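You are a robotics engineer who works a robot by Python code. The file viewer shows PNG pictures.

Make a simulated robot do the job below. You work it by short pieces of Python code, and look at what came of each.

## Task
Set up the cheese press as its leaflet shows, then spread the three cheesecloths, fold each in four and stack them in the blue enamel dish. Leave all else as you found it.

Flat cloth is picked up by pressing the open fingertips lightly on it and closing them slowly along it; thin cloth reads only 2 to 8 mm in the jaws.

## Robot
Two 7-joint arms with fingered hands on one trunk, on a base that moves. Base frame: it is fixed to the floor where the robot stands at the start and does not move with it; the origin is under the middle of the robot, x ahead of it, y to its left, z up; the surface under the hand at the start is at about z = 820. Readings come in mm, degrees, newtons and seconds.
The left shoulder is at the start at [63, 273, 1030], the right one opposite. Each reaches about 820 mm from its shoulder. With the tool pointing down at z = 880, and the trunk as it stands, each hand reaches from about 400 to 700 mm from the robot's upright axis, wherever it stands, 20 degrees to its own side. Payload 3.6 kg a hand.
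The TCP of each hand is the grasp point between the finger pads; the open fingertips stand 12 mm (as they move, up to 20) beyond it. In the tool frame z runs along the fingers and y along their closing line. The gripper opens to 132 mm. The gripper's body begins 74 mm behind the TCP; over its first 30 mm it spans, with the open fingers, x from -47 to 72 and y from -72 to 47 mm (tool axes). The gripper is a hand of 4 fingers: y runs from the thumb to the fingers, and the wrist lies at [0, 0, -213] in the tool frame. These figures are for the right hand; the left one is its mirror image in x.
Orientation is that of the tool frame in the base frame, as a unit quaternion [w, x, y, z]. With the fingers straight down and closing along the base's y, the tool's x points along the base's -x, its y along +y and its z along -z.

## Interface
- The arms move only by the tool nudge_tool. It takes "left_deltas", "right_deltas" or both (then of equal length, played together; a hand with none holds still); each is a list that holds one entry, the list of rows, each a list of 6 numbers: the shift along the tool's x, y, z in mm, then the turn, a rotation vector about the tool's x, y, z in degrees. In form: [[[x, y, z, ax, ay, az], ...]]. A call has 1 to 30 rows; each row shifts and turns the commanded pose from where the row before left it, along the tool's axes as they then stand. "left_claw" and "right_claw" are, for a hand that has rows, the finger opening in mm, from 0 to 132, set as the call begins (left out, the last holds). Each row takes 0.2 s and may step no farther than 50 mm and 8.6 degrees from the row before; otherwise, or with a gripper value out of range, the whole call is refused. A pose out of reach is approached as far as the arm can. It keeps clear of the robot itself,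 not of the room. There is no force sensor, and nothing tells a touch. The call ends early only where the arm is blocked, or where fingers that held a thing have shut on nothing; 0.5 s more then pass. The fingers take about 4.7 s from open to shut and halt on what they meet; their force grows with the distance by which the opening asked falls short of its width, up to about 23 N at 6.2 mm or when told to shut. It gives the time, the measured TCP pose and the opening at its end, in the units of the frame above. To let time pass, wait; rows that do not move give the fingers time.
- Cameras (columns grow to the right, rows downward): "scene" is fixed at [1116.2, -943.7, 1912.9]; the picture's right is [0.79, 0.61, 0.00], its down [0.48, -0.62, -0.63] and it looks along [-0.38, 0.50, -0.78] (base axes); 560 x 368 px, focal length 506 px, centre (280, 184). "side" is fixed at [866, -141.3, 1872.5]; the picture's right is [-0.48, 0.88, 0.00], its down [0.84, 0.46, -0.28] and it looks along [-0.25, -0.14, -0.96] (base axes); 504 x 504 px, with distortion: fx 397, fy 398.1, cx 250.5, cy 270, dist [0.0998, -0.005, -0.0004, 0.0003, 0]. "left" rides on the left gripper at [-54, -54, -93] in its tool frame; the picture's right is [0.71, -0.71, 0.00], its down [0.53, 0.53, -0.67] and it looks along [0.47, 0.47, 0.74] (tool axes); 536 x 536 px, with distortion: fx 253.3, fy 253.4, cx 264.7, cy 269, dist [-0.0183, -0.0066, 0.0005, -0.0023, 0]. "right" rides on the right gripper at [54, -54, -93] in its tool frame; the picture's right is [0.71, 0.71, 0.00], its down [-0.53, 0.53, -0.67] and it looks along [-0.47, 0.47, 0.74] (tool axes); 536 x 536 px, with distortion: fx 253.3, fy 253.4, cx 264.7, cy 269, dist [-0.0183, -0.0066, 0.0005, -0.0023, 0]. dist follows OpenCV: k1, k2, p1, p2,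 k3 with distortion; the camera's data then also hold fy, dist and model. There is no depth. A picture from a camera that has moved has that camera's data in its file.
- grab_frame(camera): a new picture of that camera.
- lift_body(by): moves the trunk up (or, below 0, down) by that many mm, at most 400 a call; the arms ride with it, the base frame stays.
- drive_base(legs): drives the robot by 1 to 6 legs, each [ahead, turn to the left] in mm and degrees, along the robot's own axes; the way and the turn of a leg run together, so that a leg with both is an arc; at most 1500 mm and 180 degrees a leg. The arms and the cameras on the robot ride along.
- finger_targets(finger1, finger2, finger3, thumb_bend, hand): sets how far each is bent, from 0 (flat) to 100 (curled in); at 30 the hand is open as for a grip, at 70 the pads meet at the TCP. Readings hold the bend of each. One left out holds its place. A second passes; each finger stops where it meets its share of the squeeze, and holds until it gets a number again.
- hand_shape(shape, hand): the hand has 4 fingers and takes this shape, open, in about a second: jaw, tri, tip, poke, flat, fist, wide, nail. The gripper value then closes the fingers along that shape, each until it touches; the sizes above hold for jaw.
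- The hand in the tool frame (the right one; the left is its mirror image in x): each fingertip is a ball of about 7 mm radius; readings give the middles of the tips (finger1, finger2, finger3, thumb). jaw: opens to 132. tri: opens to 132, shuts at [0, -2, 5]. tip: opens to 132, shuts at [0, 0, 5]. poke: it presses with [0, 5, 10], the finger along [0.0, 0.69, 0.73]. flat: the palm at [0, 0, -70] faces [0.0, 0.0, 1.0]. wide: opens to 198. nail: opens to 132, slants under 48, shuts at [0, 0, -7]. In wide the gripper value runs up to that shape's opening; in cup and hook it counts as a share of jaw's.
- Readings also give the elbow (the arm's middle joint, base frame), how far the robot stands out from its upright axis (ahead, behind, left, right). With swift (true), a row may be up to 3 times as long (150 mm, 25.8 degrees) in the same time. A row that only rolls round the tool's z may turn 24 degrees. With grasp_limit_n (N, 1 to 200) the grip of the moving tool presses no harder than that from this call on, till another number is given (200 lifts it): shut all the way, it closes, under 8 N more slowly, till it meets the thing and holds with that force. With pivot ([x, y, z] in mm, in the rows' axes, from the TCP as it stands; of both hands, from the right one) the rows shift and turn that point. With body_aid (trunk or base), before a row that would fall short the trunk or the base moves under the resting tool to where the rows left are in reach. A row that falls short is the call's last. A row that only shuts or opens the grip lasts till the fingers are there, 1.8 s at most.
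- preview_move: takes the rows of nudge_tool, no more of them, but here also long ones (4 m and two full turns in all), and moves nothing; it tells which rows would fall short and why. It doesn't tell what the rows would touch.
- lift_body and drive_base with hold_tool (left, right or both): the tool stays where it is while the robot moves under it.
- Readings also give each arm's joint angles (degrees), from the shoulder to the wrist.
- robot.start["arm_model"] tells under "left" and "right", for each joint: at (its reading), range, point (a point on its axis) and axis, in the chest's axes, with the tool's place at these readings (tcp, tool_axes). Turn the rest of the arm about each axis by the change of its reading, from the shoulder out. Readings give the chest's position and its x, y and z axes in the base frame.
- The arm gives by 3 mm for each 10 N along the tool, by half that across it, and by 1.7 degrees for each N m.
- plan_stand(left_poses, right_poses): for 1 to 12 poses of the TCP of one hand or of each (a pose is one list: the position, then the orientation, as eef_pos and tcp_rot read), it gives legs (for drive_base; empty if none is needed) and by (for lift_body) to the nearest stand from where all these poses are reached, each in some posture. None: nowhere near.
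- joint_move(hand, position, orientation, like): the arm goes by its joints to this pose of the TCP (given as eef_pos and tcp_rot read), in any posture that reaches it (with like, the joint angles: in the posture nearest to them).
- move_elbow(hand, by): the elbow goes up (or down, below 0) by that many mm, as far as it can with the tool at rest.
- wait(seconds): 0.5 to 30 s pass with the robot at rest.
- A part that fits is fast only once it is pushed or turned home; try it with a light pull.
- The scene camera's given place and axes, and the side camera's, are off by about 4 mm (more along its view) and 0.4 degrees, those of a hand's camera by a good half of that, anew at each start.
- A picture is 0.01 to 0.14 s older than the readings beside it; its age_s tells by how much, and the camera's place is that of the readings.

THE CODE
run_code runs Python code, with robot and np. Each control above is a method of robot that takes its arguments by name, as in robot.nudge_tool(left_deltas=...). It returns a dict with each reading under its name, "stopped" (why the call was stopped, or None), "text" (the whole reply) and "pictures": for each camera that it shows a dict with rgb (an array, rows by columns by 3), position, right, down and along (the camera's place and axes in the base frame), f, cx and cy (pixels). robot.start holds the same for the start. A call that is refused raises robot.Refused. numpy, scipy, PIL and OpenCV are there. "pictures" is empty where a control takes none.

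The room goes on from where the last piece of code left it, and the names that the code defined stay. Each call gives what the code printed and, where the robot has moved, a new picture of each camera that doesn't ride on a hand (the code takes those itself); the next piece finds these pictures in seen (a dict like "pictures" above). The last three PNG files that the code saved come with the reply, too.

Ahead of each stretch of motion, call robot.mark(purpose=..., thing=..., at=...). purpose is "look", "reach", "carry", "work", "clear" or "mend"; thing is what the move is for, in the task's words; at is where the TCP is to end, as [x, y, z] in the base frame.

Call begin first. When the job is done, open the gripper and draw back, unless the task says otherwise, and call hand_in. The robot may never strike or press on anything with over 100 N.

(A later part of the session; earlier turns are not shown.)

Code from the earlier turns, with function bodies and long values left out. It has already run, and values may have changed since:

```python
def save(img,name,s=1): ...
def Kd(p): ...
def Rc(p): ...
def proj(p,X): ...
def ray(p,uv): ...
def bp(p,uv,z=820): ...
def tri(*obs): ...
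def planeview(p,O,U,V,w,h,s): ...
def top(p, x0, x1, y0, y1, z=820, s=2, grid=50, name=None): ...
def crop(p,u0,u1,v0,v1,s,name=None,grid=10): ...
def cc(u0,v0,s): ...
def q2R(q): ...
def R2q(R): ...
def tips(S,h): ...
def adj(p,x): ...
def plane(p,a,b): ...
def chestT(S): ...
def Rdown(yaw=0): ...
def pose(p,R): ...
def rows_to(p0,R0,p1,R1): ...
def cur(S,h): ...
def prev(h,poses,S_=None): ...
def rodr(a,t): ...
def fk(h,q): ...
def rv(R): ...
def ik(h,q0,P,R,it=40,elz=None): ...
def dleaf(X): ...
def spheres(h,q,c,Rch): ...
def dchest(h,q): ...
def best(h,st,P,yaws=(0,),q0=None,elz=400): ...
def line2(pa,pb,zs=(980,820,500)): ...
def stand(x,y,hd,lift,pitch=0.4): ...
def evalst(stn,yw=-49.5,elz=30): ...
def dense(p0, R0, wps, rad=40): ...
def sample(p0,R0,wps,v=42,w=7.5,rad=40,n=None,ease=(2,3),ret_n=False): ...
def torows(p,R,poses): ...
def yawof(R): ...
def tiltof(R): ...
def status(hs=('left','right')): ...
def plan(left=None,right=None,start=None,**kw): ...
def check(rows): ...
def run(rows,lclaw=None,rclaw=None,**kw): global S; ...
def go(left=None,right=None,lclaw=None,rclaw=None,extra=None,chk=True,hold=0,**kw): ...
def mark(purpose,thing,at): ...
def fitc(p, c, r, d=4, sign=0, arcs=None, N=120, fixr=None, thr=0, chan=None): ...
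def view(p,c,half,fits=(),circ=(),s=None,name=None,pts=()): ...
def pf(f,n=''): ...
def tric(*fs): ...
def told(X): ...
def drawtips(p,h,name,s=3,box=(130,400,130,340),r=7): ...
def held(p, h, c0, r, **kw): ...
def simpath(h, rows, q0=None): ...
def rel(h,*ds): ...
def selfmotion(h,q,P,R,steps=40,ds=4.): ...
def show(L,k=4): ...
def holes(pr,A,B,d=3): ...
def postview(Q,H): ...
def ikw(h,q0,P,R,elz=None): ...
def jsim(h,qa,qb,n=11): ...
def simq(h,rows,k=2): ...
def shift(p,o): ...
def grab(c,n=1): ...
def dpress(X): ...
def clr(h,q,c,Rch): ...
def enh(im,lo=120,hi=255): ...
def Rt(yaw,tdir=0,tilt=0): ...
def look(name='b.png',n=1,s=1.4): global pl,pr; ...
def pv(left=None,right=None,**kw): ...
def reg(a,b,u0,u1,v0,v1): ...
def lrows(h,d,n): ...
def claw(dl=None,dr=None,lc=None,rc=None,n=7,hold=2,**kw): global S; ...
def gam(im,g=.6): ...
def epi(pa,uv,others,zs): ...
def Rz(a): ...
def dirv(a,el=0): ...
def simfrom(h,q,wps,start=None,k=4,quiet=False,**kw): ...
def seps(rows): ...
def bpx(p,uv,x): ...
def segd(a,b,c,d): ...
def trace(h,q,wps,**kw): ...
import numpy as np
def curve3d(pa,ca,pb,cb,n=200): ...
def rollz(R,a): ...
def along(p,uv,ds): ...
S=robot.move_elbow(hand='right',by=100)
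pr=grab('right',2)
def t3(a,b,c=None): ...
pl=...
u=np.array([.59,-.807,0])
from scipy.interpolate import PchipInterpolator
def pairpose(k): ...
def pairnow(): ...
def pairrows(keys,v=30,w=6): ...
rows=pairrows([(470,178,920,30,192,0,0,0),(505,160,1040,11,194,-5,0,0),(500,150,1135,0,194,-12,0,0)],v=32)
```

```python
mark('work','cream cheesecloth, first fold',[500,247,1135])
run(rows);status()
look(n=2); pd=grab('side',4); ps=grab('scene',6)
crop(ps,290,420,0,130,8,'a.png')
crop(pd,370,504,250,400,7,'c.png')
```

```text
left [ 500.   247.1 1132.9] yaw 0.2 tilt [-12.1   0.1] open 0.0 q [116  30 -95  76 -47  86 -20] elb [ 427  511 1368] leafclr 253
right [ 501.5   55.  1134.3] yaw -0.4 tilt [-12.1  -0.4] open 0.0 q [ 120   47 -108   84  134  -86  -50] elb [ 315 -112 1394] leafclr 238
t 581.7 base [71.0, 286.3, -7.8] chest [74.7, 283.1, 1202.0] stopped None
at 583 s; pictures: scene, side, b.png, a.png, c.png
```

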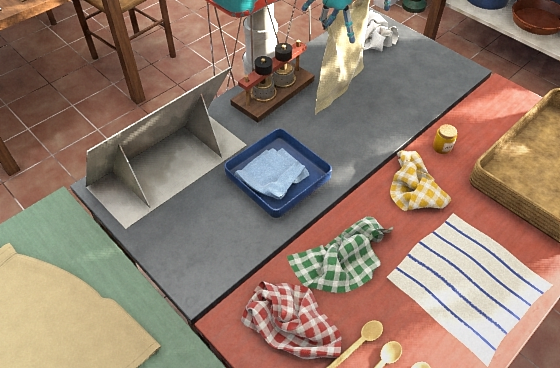

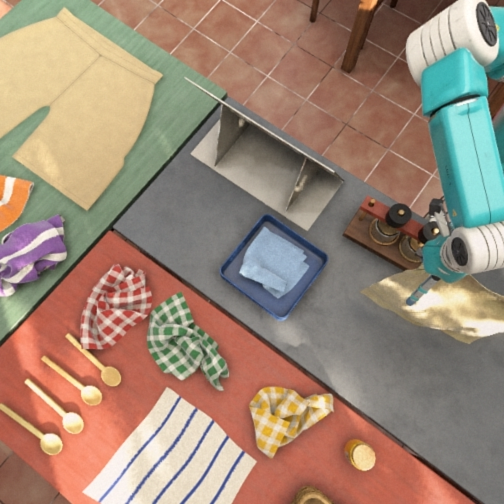

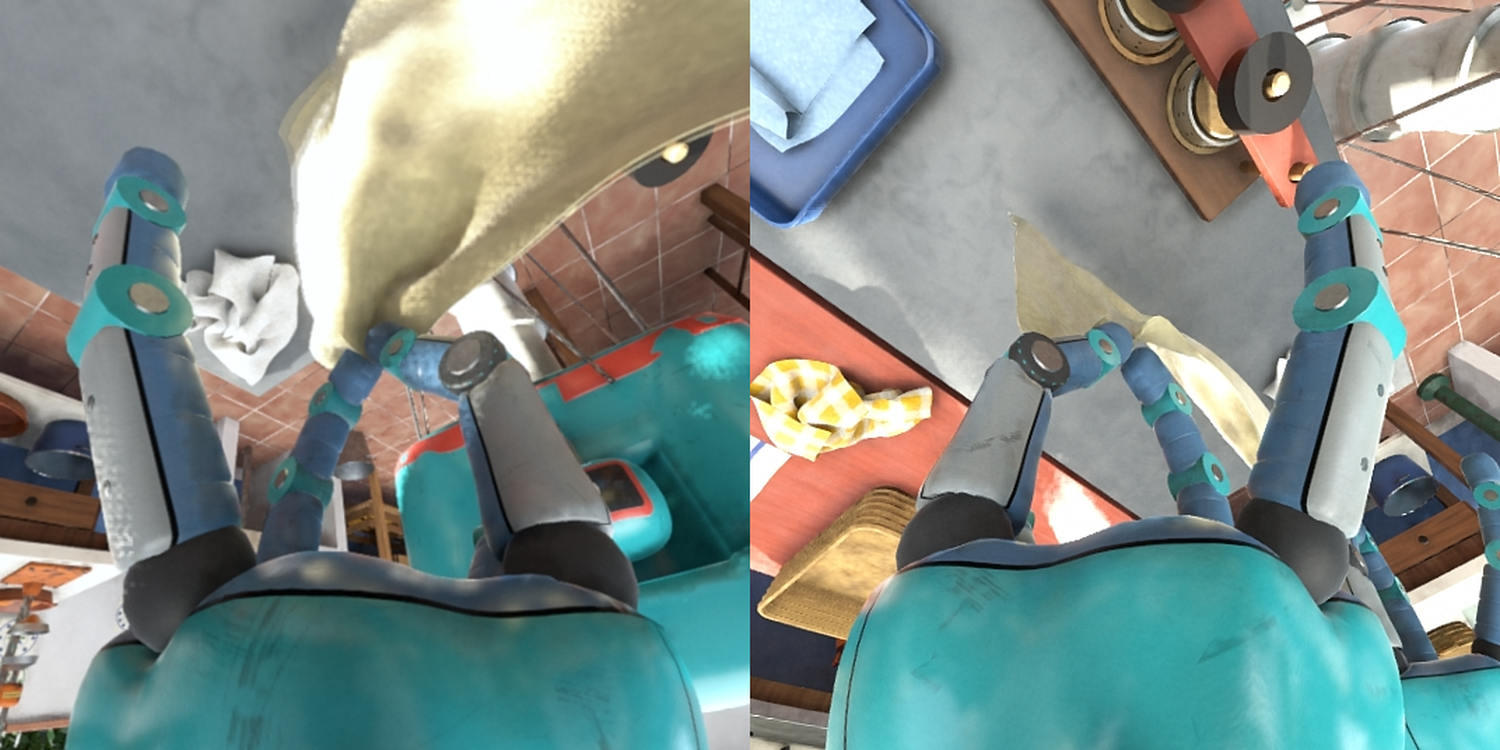

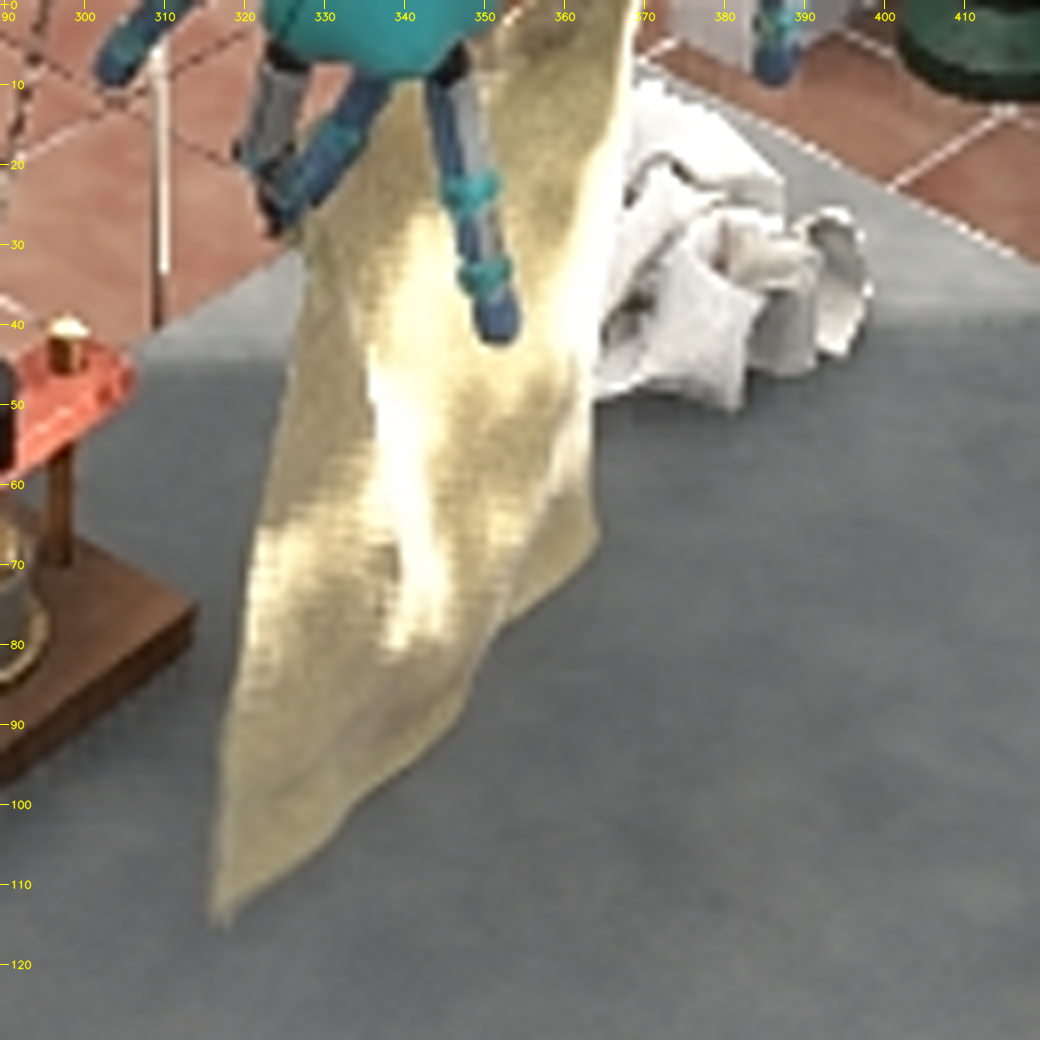

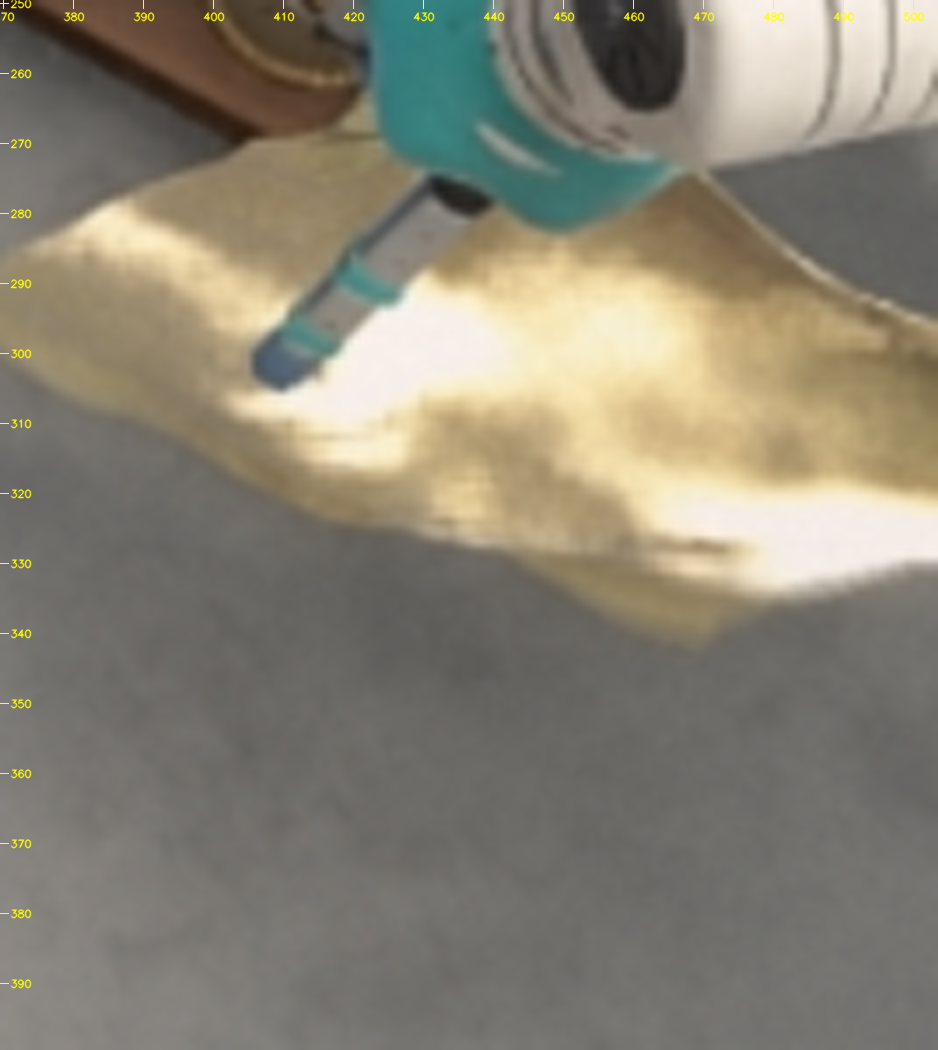

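```python
print(tri((ps,(317,115)),(pd,(362,291)),(pr,(186,152))))
print(tri((ps,(364.5,67)),(pd,(469.5,342)),(pl,(199,92))))
look(n=2)
ps2=grab('scene',3);crop(ps2,290,420,0,130,6,'a.png')
```

```text
(array([ 5.33366967e+02, -2.60123256e-01,  8.68776186e+02]), [array([ 0.1, -2. ]), array([-2.7,  2.5]), array([ 2.5, -3.9])])
(array([521.2447412 , 278.79399636, 863.19891709]), [array([-1. , -0.8]), array([-1.9,  1.4]), array([-0.6,  2.2])])
at 584 s; pictures: b.png, a.png
```

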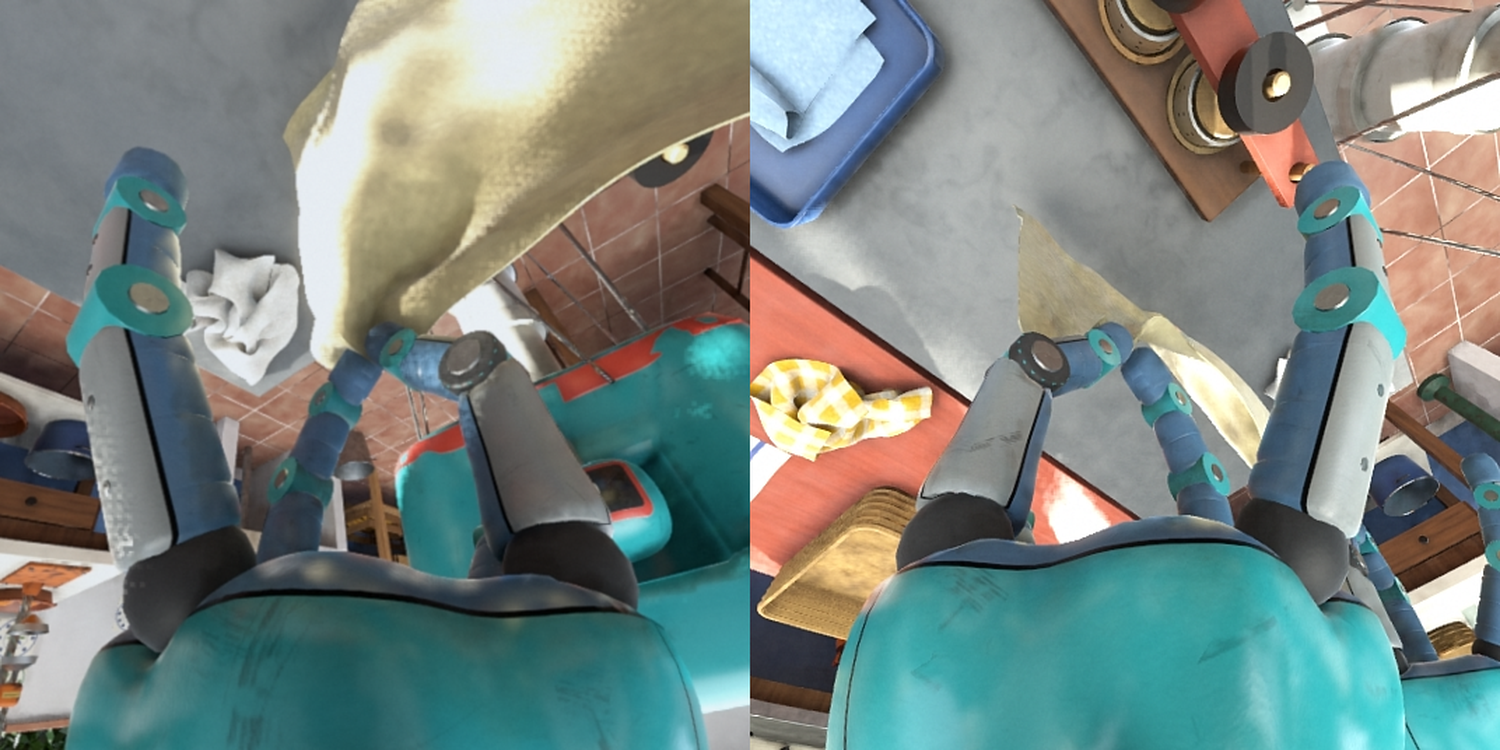

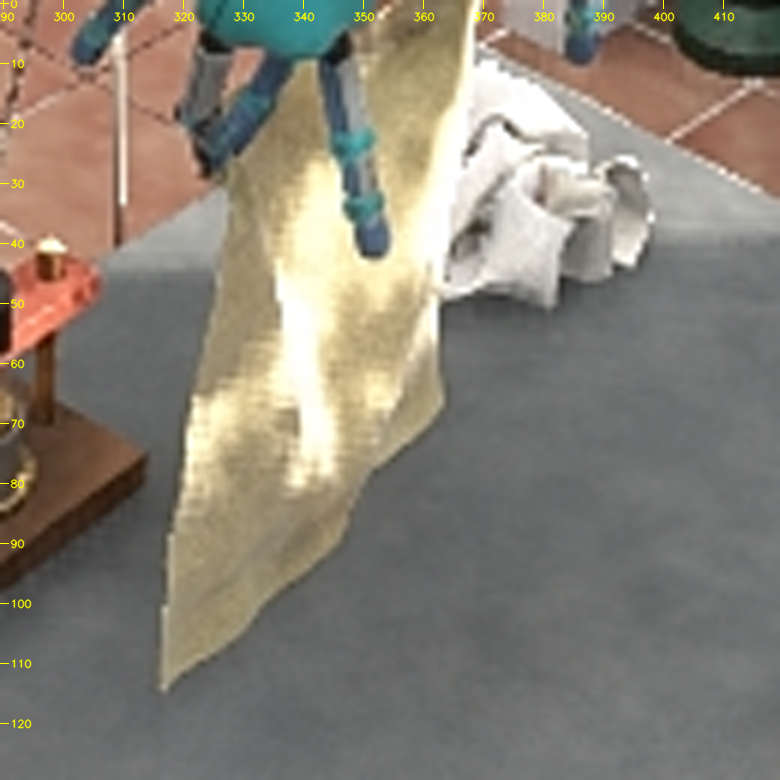

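```python
rows=pairrows([(488,150,1105,0,194,-10,0,0),(520,150,1066,0,194,-8,0,0),(585,150,1003,0,194,-3,0,0),(645,150,948,0,194,2,0,0)],v=20)
print(len(rows['left']),check(rows))
mark('work','cream cheesecloth, first fold',[645,247,948])
run(rows);status()
look(n=2); pd=grab('side',4); ps=grab('scene',6)
top(ps,420,760,-60,360,z=822,s=2.4,name='a.png')
top(pd,420,760,-60,360,z=822,s=2.4,name='c.png')
```

```text
15 (True, 'every row is in reach')
left [645.1 247.  948.3] yaw -0.3 tilt [2.1 0.2] open 0.0 q [  97   13 -104   45  -65   71  -37] elb [ 448  453 1238] leafclr 236
right [645.1  52.9 948.2] yaw 0.2 tilt [1.9 0. ] open 0.0 q [  97   26 -112   51  122  -66  -62] elb [ 383  -50 1257] leafclr 144
t 587.5 base [71.0, 286.3, -7.8] chest [74.7, 283.1, 1203.5] stopped None
at 588 s; pictures: scene, side, b.png, a.png, c.png
```

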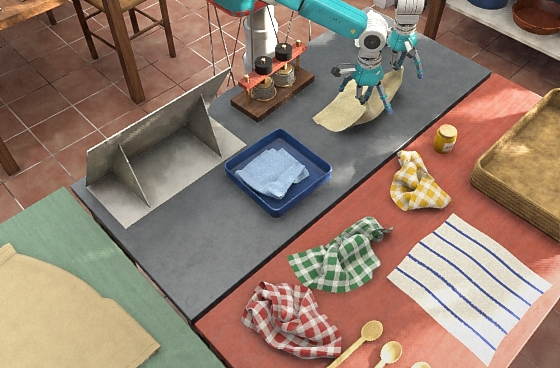

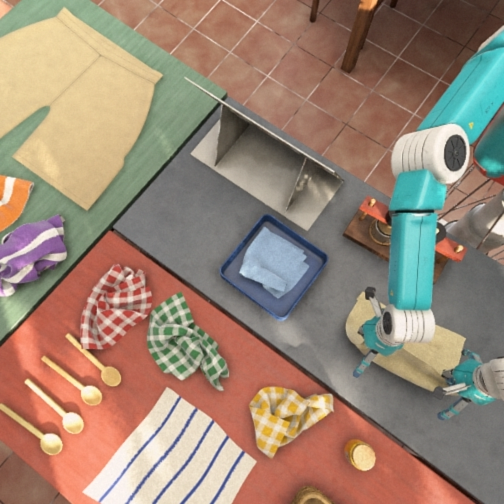

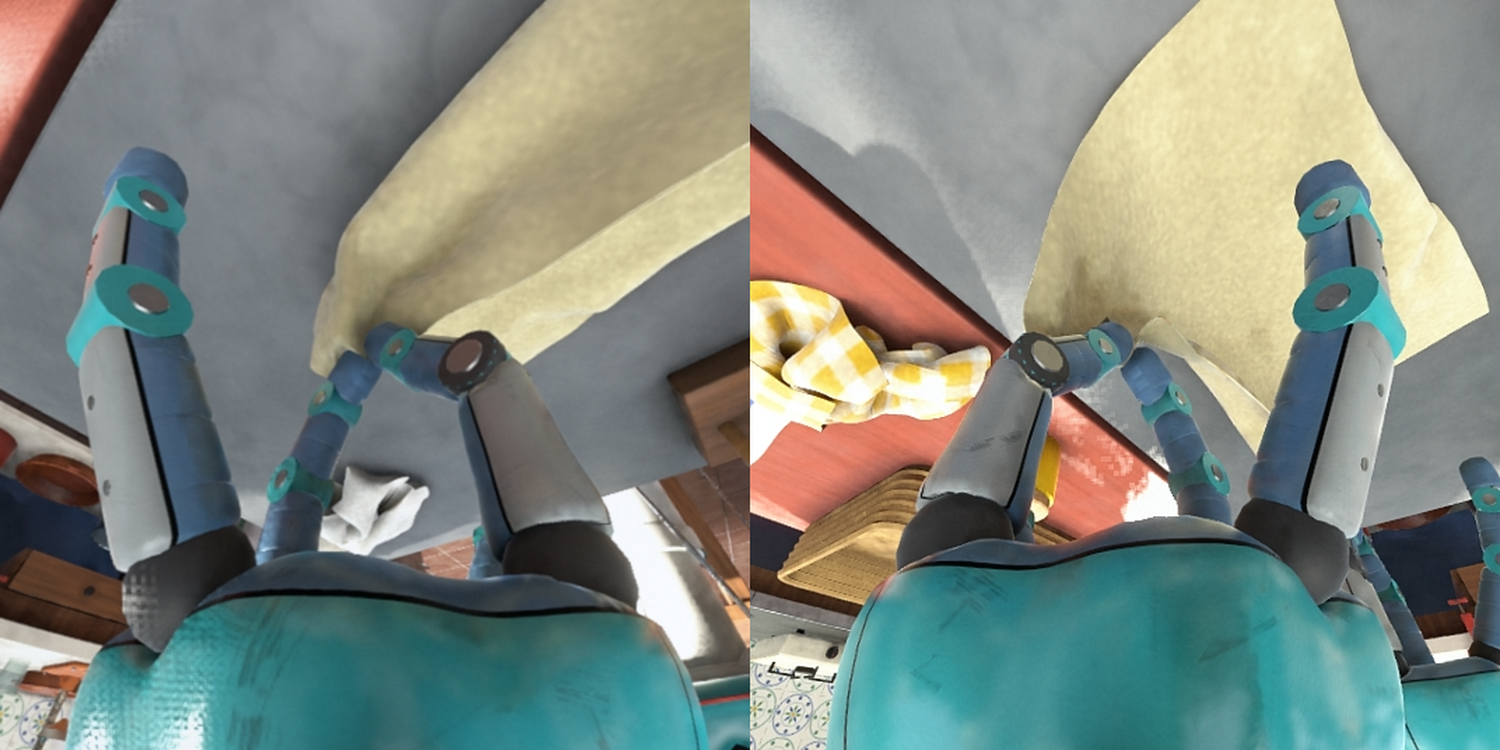

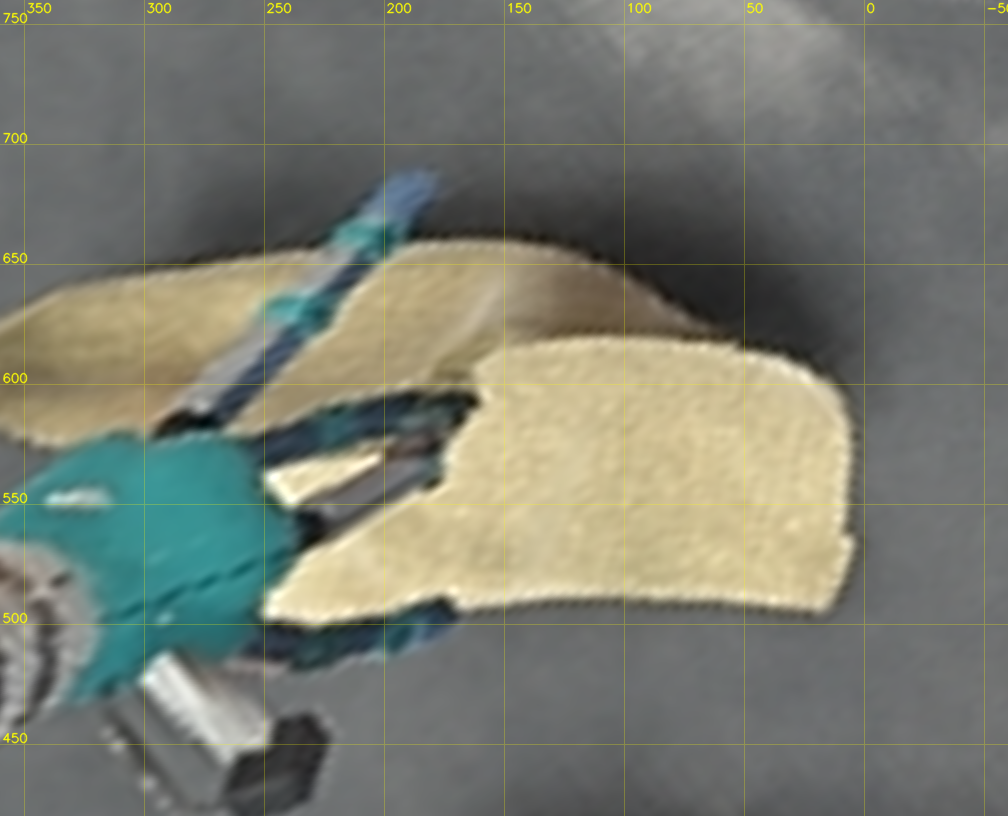

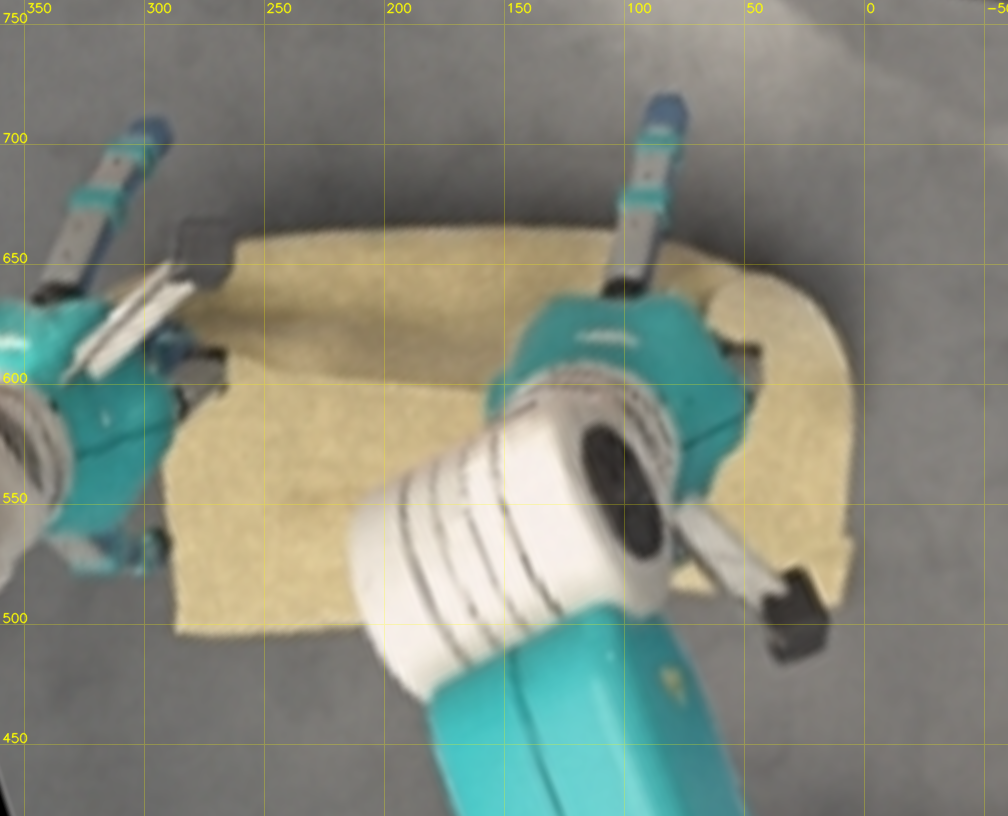

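```python
look(n=3)
top(pr,460,640,-20,330,z=823,s=3.4,grid=20,name='a.png')
top(pl,460,640,-20,330,z=823,s=3.4,grid=20,name='c.png')
ps=grab('scene',10);pd=grab('side',10)
save(np.hstack([crop(ps,305,350,95,140,14),crop(pd,340,385,280,325,14)]),'b.png')
```

```text
at 588 s; pictures: a.png, c.png, b.png
```

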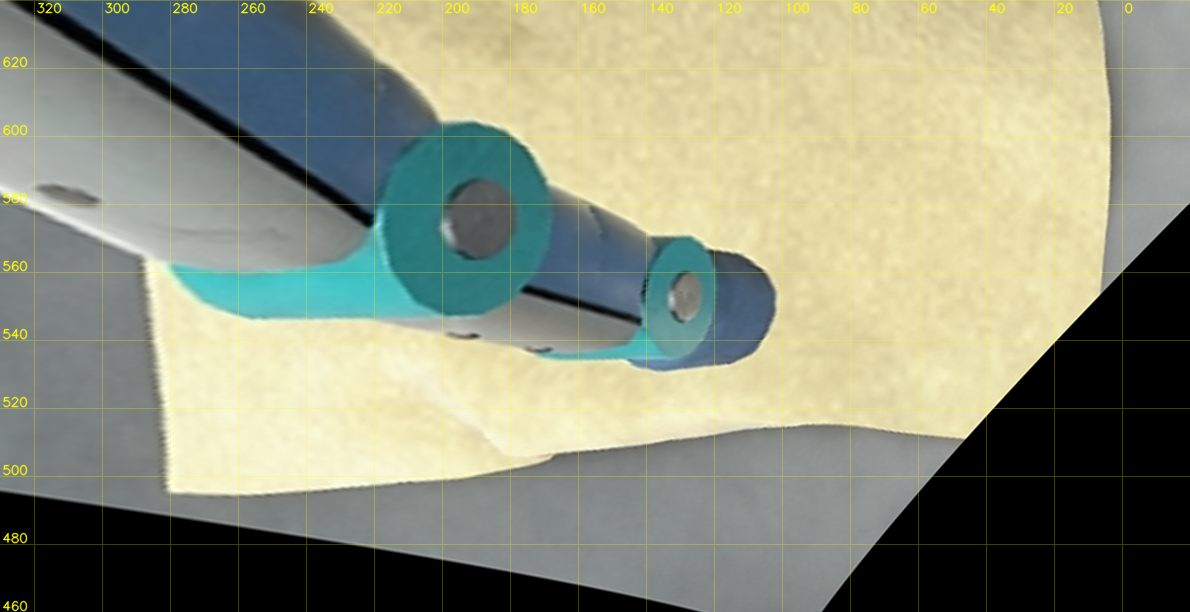

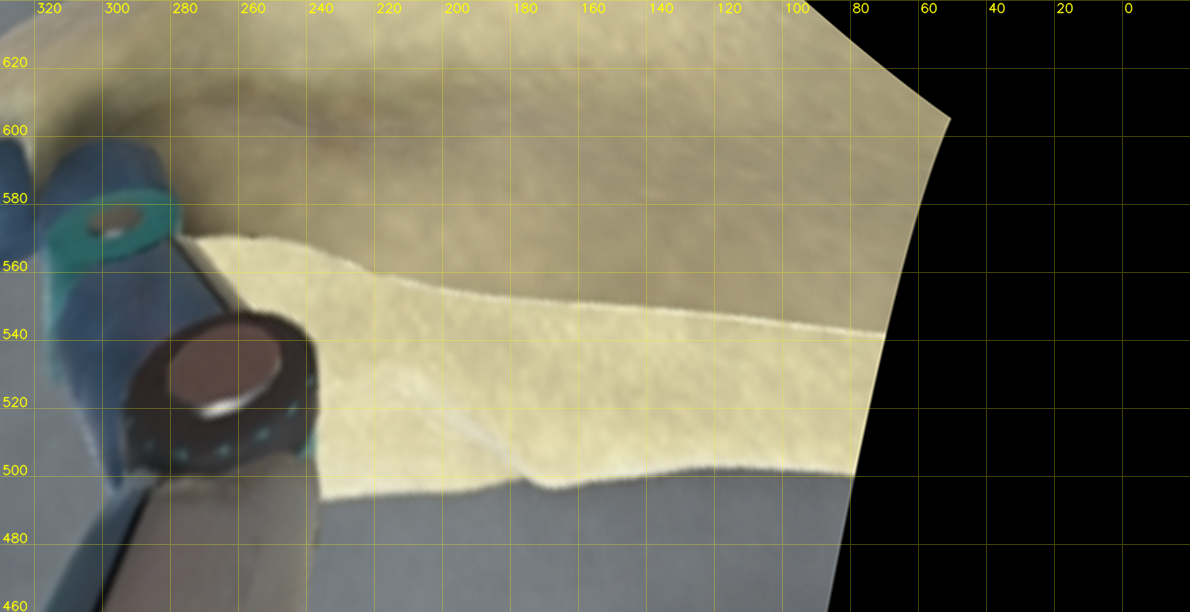

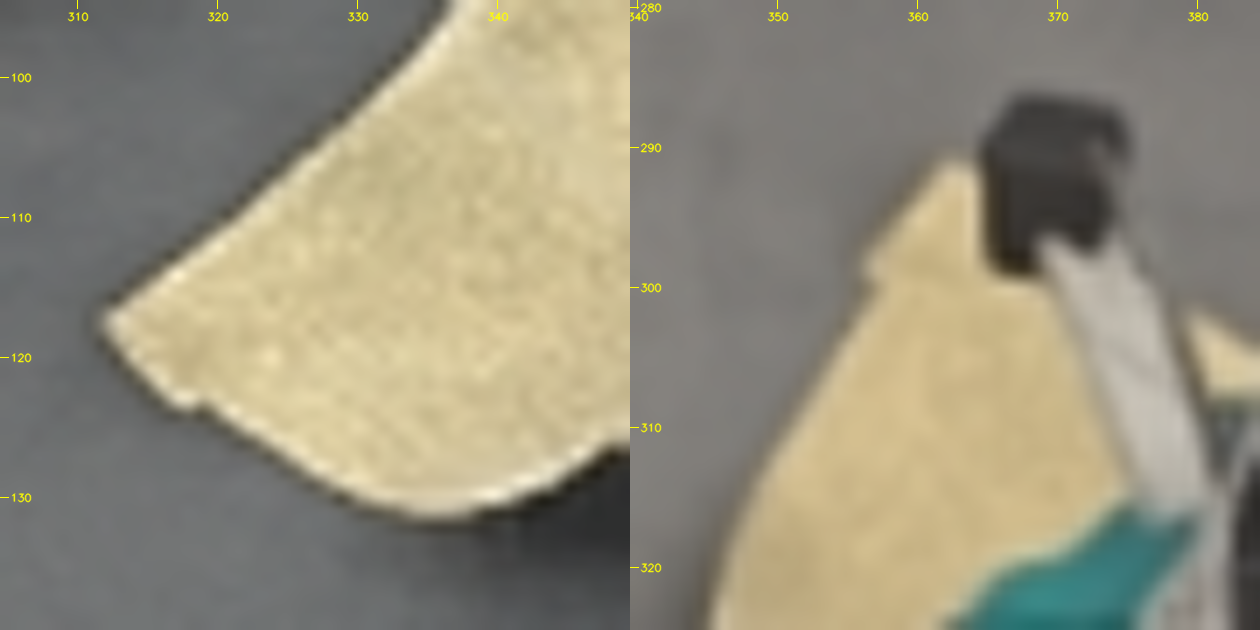

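```python
rows=pairrows([(692,150,950,0,194,16,0,0)],v=12)
print(len(rows['left']),check(rows))
if check(rows)[0]:
    mark('mend','cream cheesecloth, rolled hem',[692,247,950])
    run(rows);status()
    look(n=2); pd=grab('side',6); ps=grab('scene',8)
    top(ps,420,760,-60,360,z=822,s=2.4,name='a.png')
    top(pr,460,680,-20,330,z=823,s=3,grid=20,name='c.png')
```

```text
6 (True, 'every row is in reach')
left [691.6 246.9 949.8] yaw 0.3 tilt [15.7 -0.3] open 0.0 q [  99   13 -108   47  -74   60  -30] elb [ 447  453 1243] leafclr 256
right [691.8  52.9 949.3] yaw -0.3 tilt [15.9  0.1] open 0.0 q [  98   27 -113   54  113  -52  -57] elb [ 383  -54 1258] leafclr 142
t 589.3 base [71.0, 286.3, -7.8] chest [74.9, 283.0, 1203.4] stopped None
at 590 s; pictures: scene, side, b.png, a.png, c.png
```

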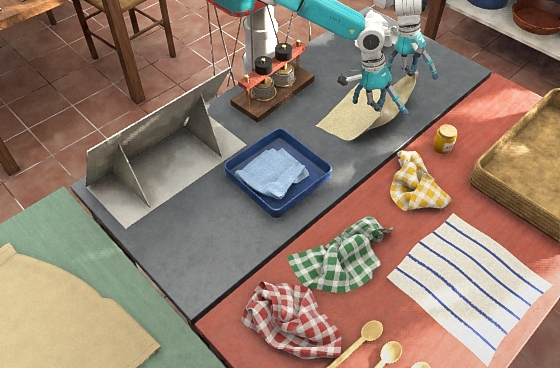

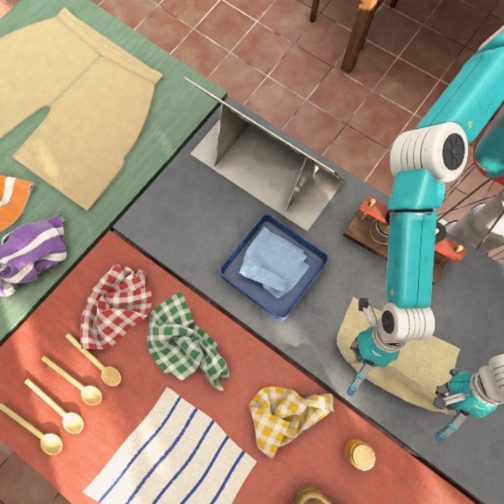

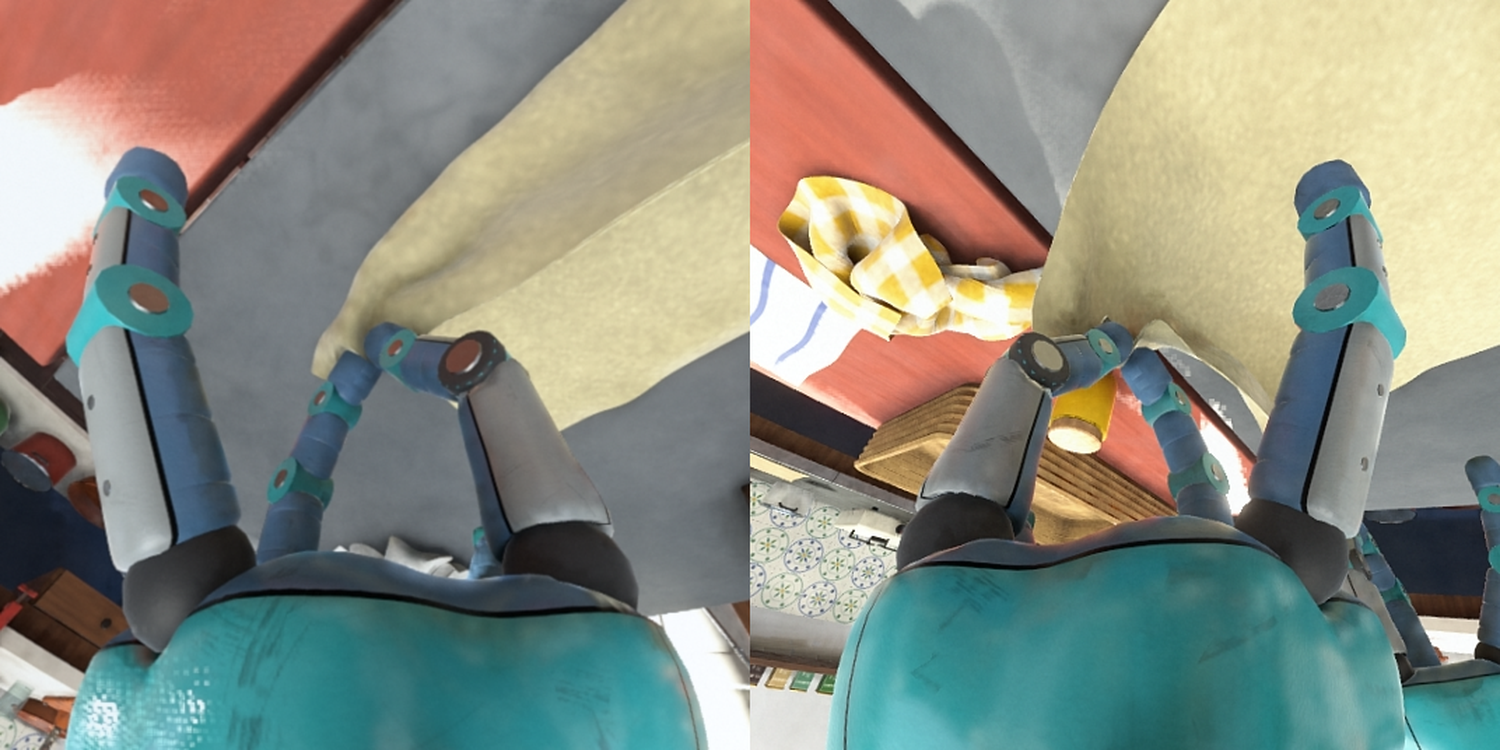

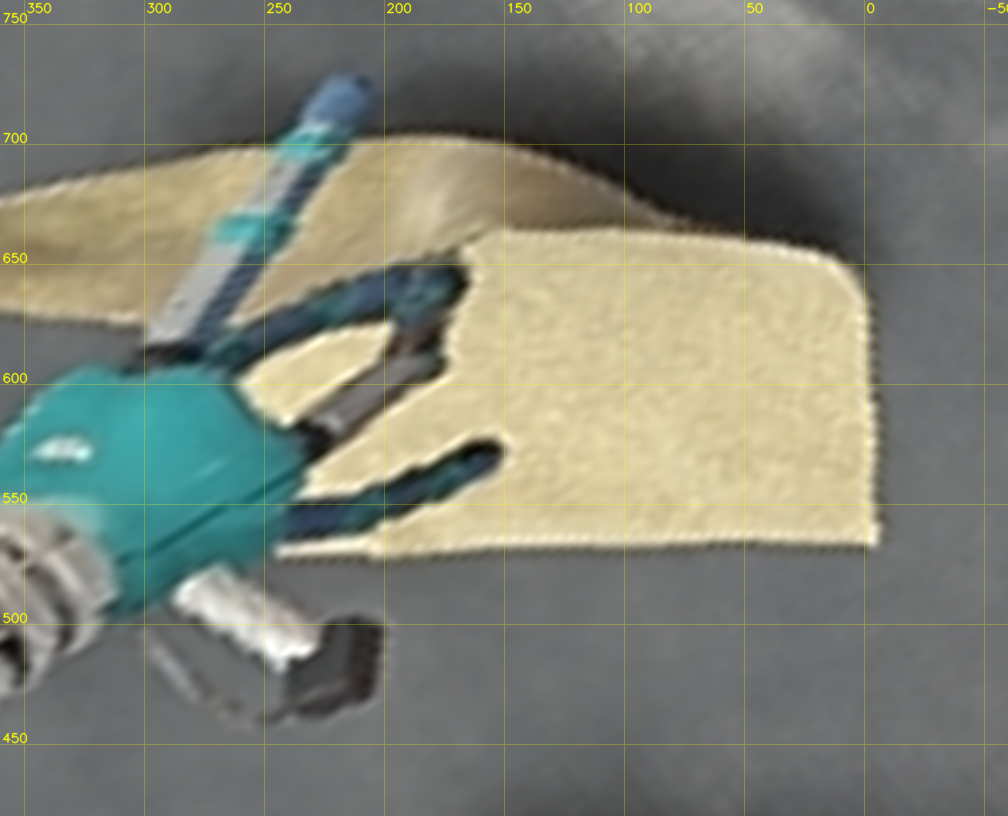

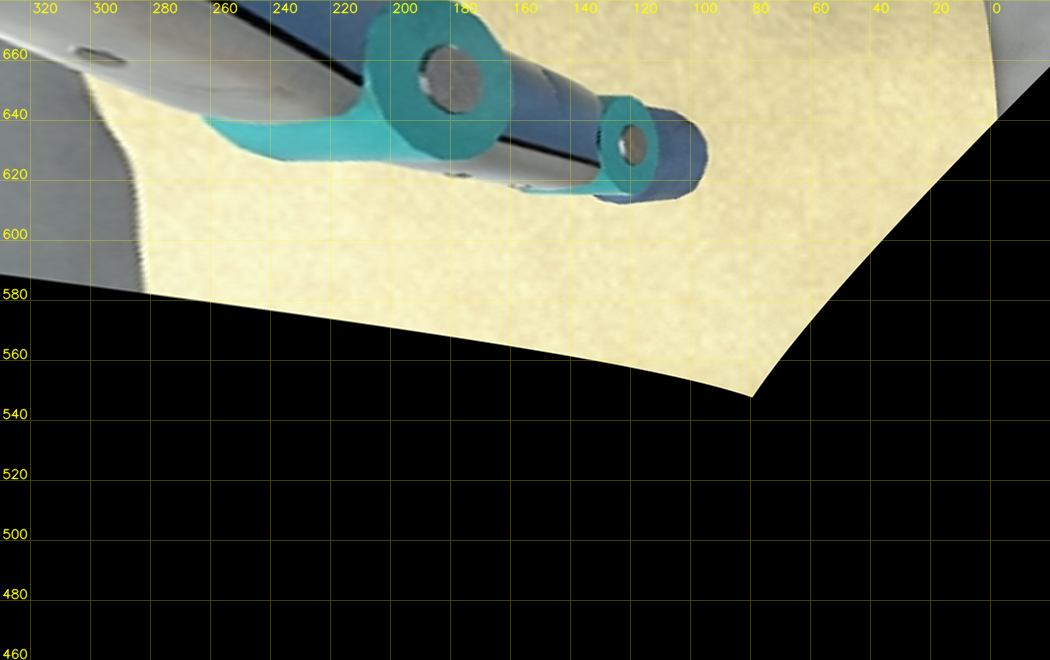

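```python
rows=pairrows([(655,147,940,1,194,8,0,0),(605,143,914,2,194,0,0,0),(565,141,882,3.5,194,-3,0,0),(547,141,850,4,194,-3,0,0)],v=18)
print(len(rows['left']),check(rows))
mark('work','cream cheesecloth, first fold',[540,238,850])
run(rows);status()
look(n=2); pd=grab('side',6); ps=grab('scene',8)
top(ps,420,760,-60,360,z=824,s=2.4,name='a.png')
im=np.hstack([top(pl,470,670,130,330,z=823,s=3.6,grid=20),top(pr,470,670,-40,160,z=823,s=3.6,grid=20)]);save(im,'c.png')
```

```text
13 (True, 'every row is in reach')
left [541.1 237.6 849.3] yaw 4.0 tilt [-2.8  0. ] open 0.0 q [  93   14 -110   67  -69   58  -15] elb [ 451  464 1215] leafclr 133
right [553.8  44.  849.8] yaw 4.0 tilt [-3.  -0.2] open 0.0 q [  92   32 -117   74  114  -54  -53] elb [ 375  -91 1237] leafclr 103
t 592.7 base [71.0, 286.3, -7.8] chest [74.7, 283.0, 1203.8] stopped None
at 593 s; pictures: scene, side, b.png, a.png, c.png
```

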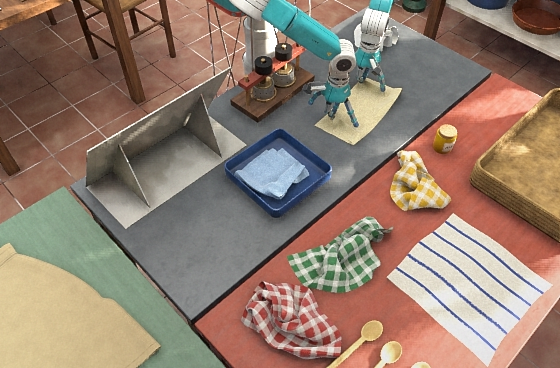

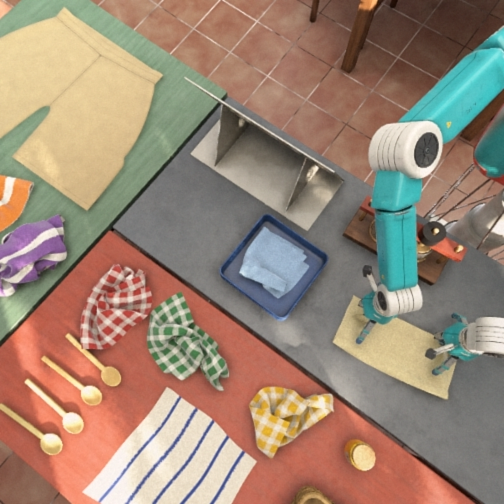

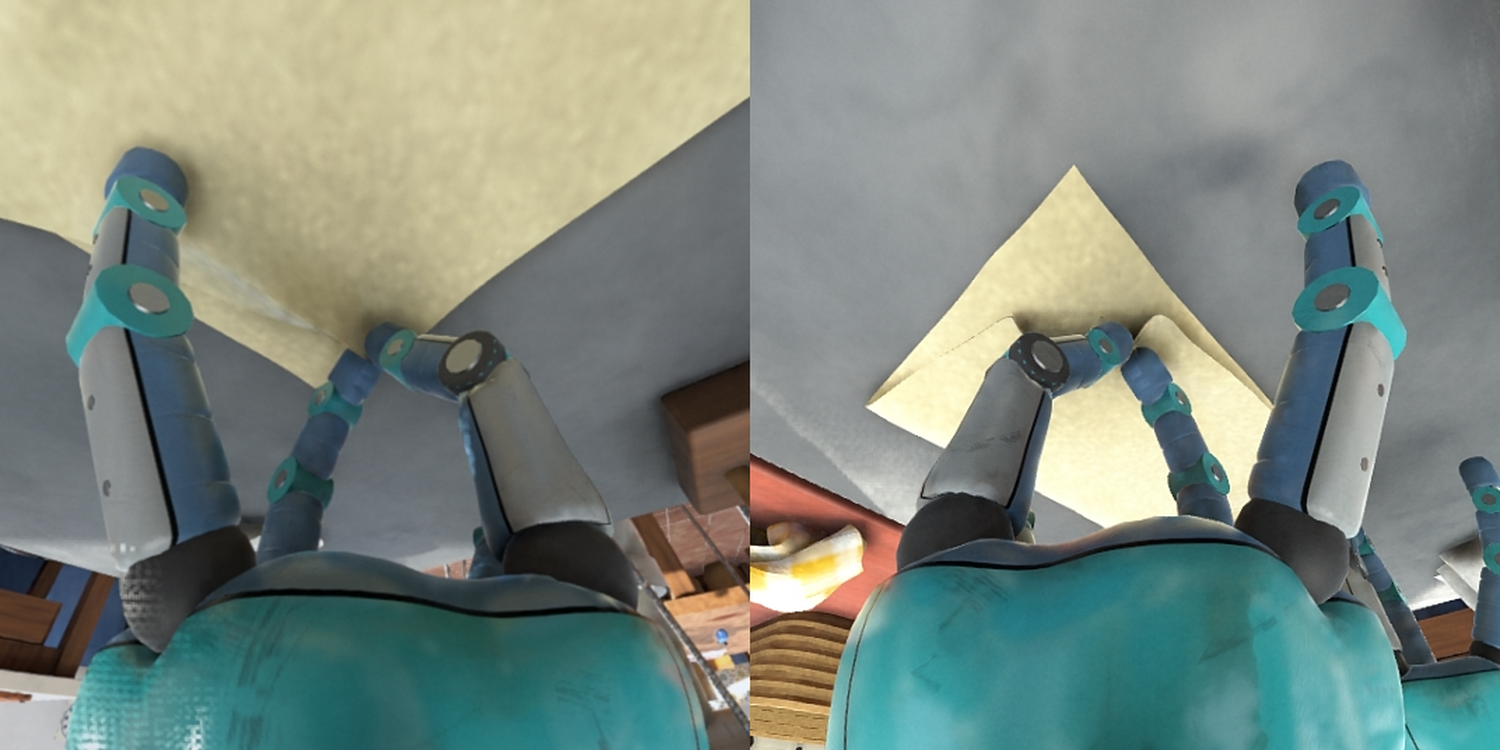

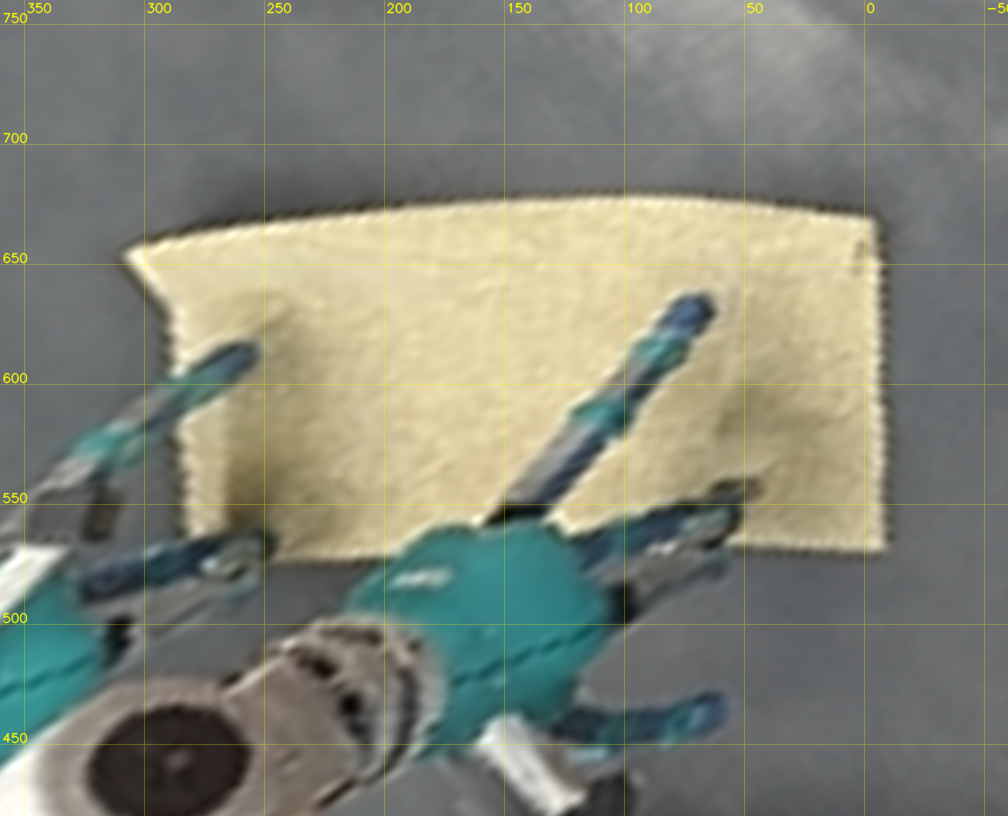

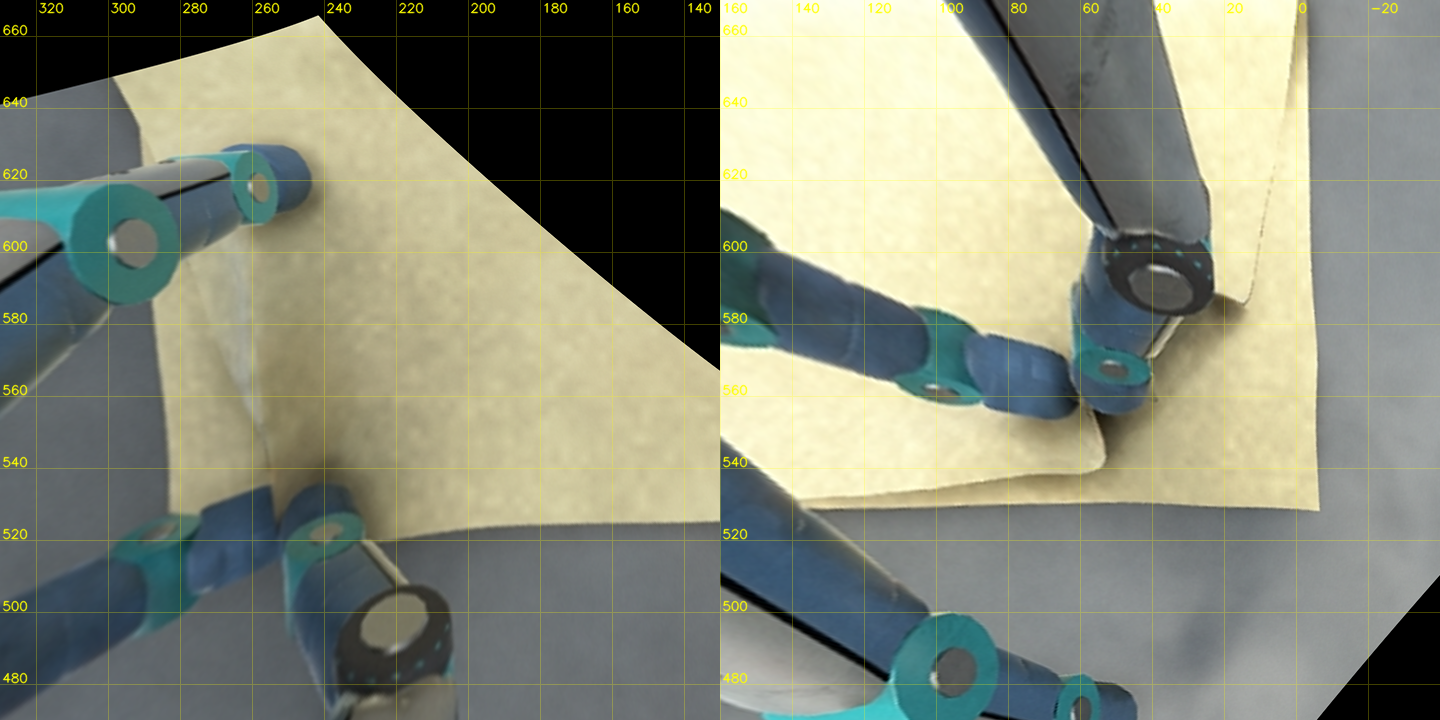

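```python
mark('work','cream cheesecloth, first fold',[539,238,836])
go(left=[([539,238,836],Rt(4,4,-2))],right=[([551,45,836],Rt(4,4,-2))],v=10)
claw(dl=[-1,17,0],dr=[-2,-18,0],lc=38,rc=38,n=7,hold=1)
look(n=2)
```

```text
left [539.3 238.3 836.5] yaw 4.0 tilt [-2.1 -0.2] open 0.0 q [  92   13 -111   67  -70   56  -14] elb [ 450  463 1208] leafclr 130
right [550.8  45.6 836.3] yaw 4.0 tilt [-2.1 -0.1] open 0.0 q [  91   32 -117   75  112  -51  -51] elb [ 375  -91 1229] leafclr 98
t 593.8 base [71.0, 286.3, -7.8] chest [74.5, 283.0, 1203.8] stopped None
left [537.9 254.5 835.8] yaw 4.0 tilt [-2.1 -0.1] open 37.1 q [  92   16 -112   71  -71   54  -13] elb [ 454  477 1213] leafclr 136
right [548.8  27.2 836.1] yaw 4.0 tilt [-2.1  0. ] open 38.1 q [  91   34 -119   76  113  -50  -53] elb [ 371 -102 1234] leafclr 96
t 595.9 base [71.0, 286.3, -7.8] chest [74.6, 283.1, 1204.3] stopped None
at 596 s; pictures: scene, side, b.png
```

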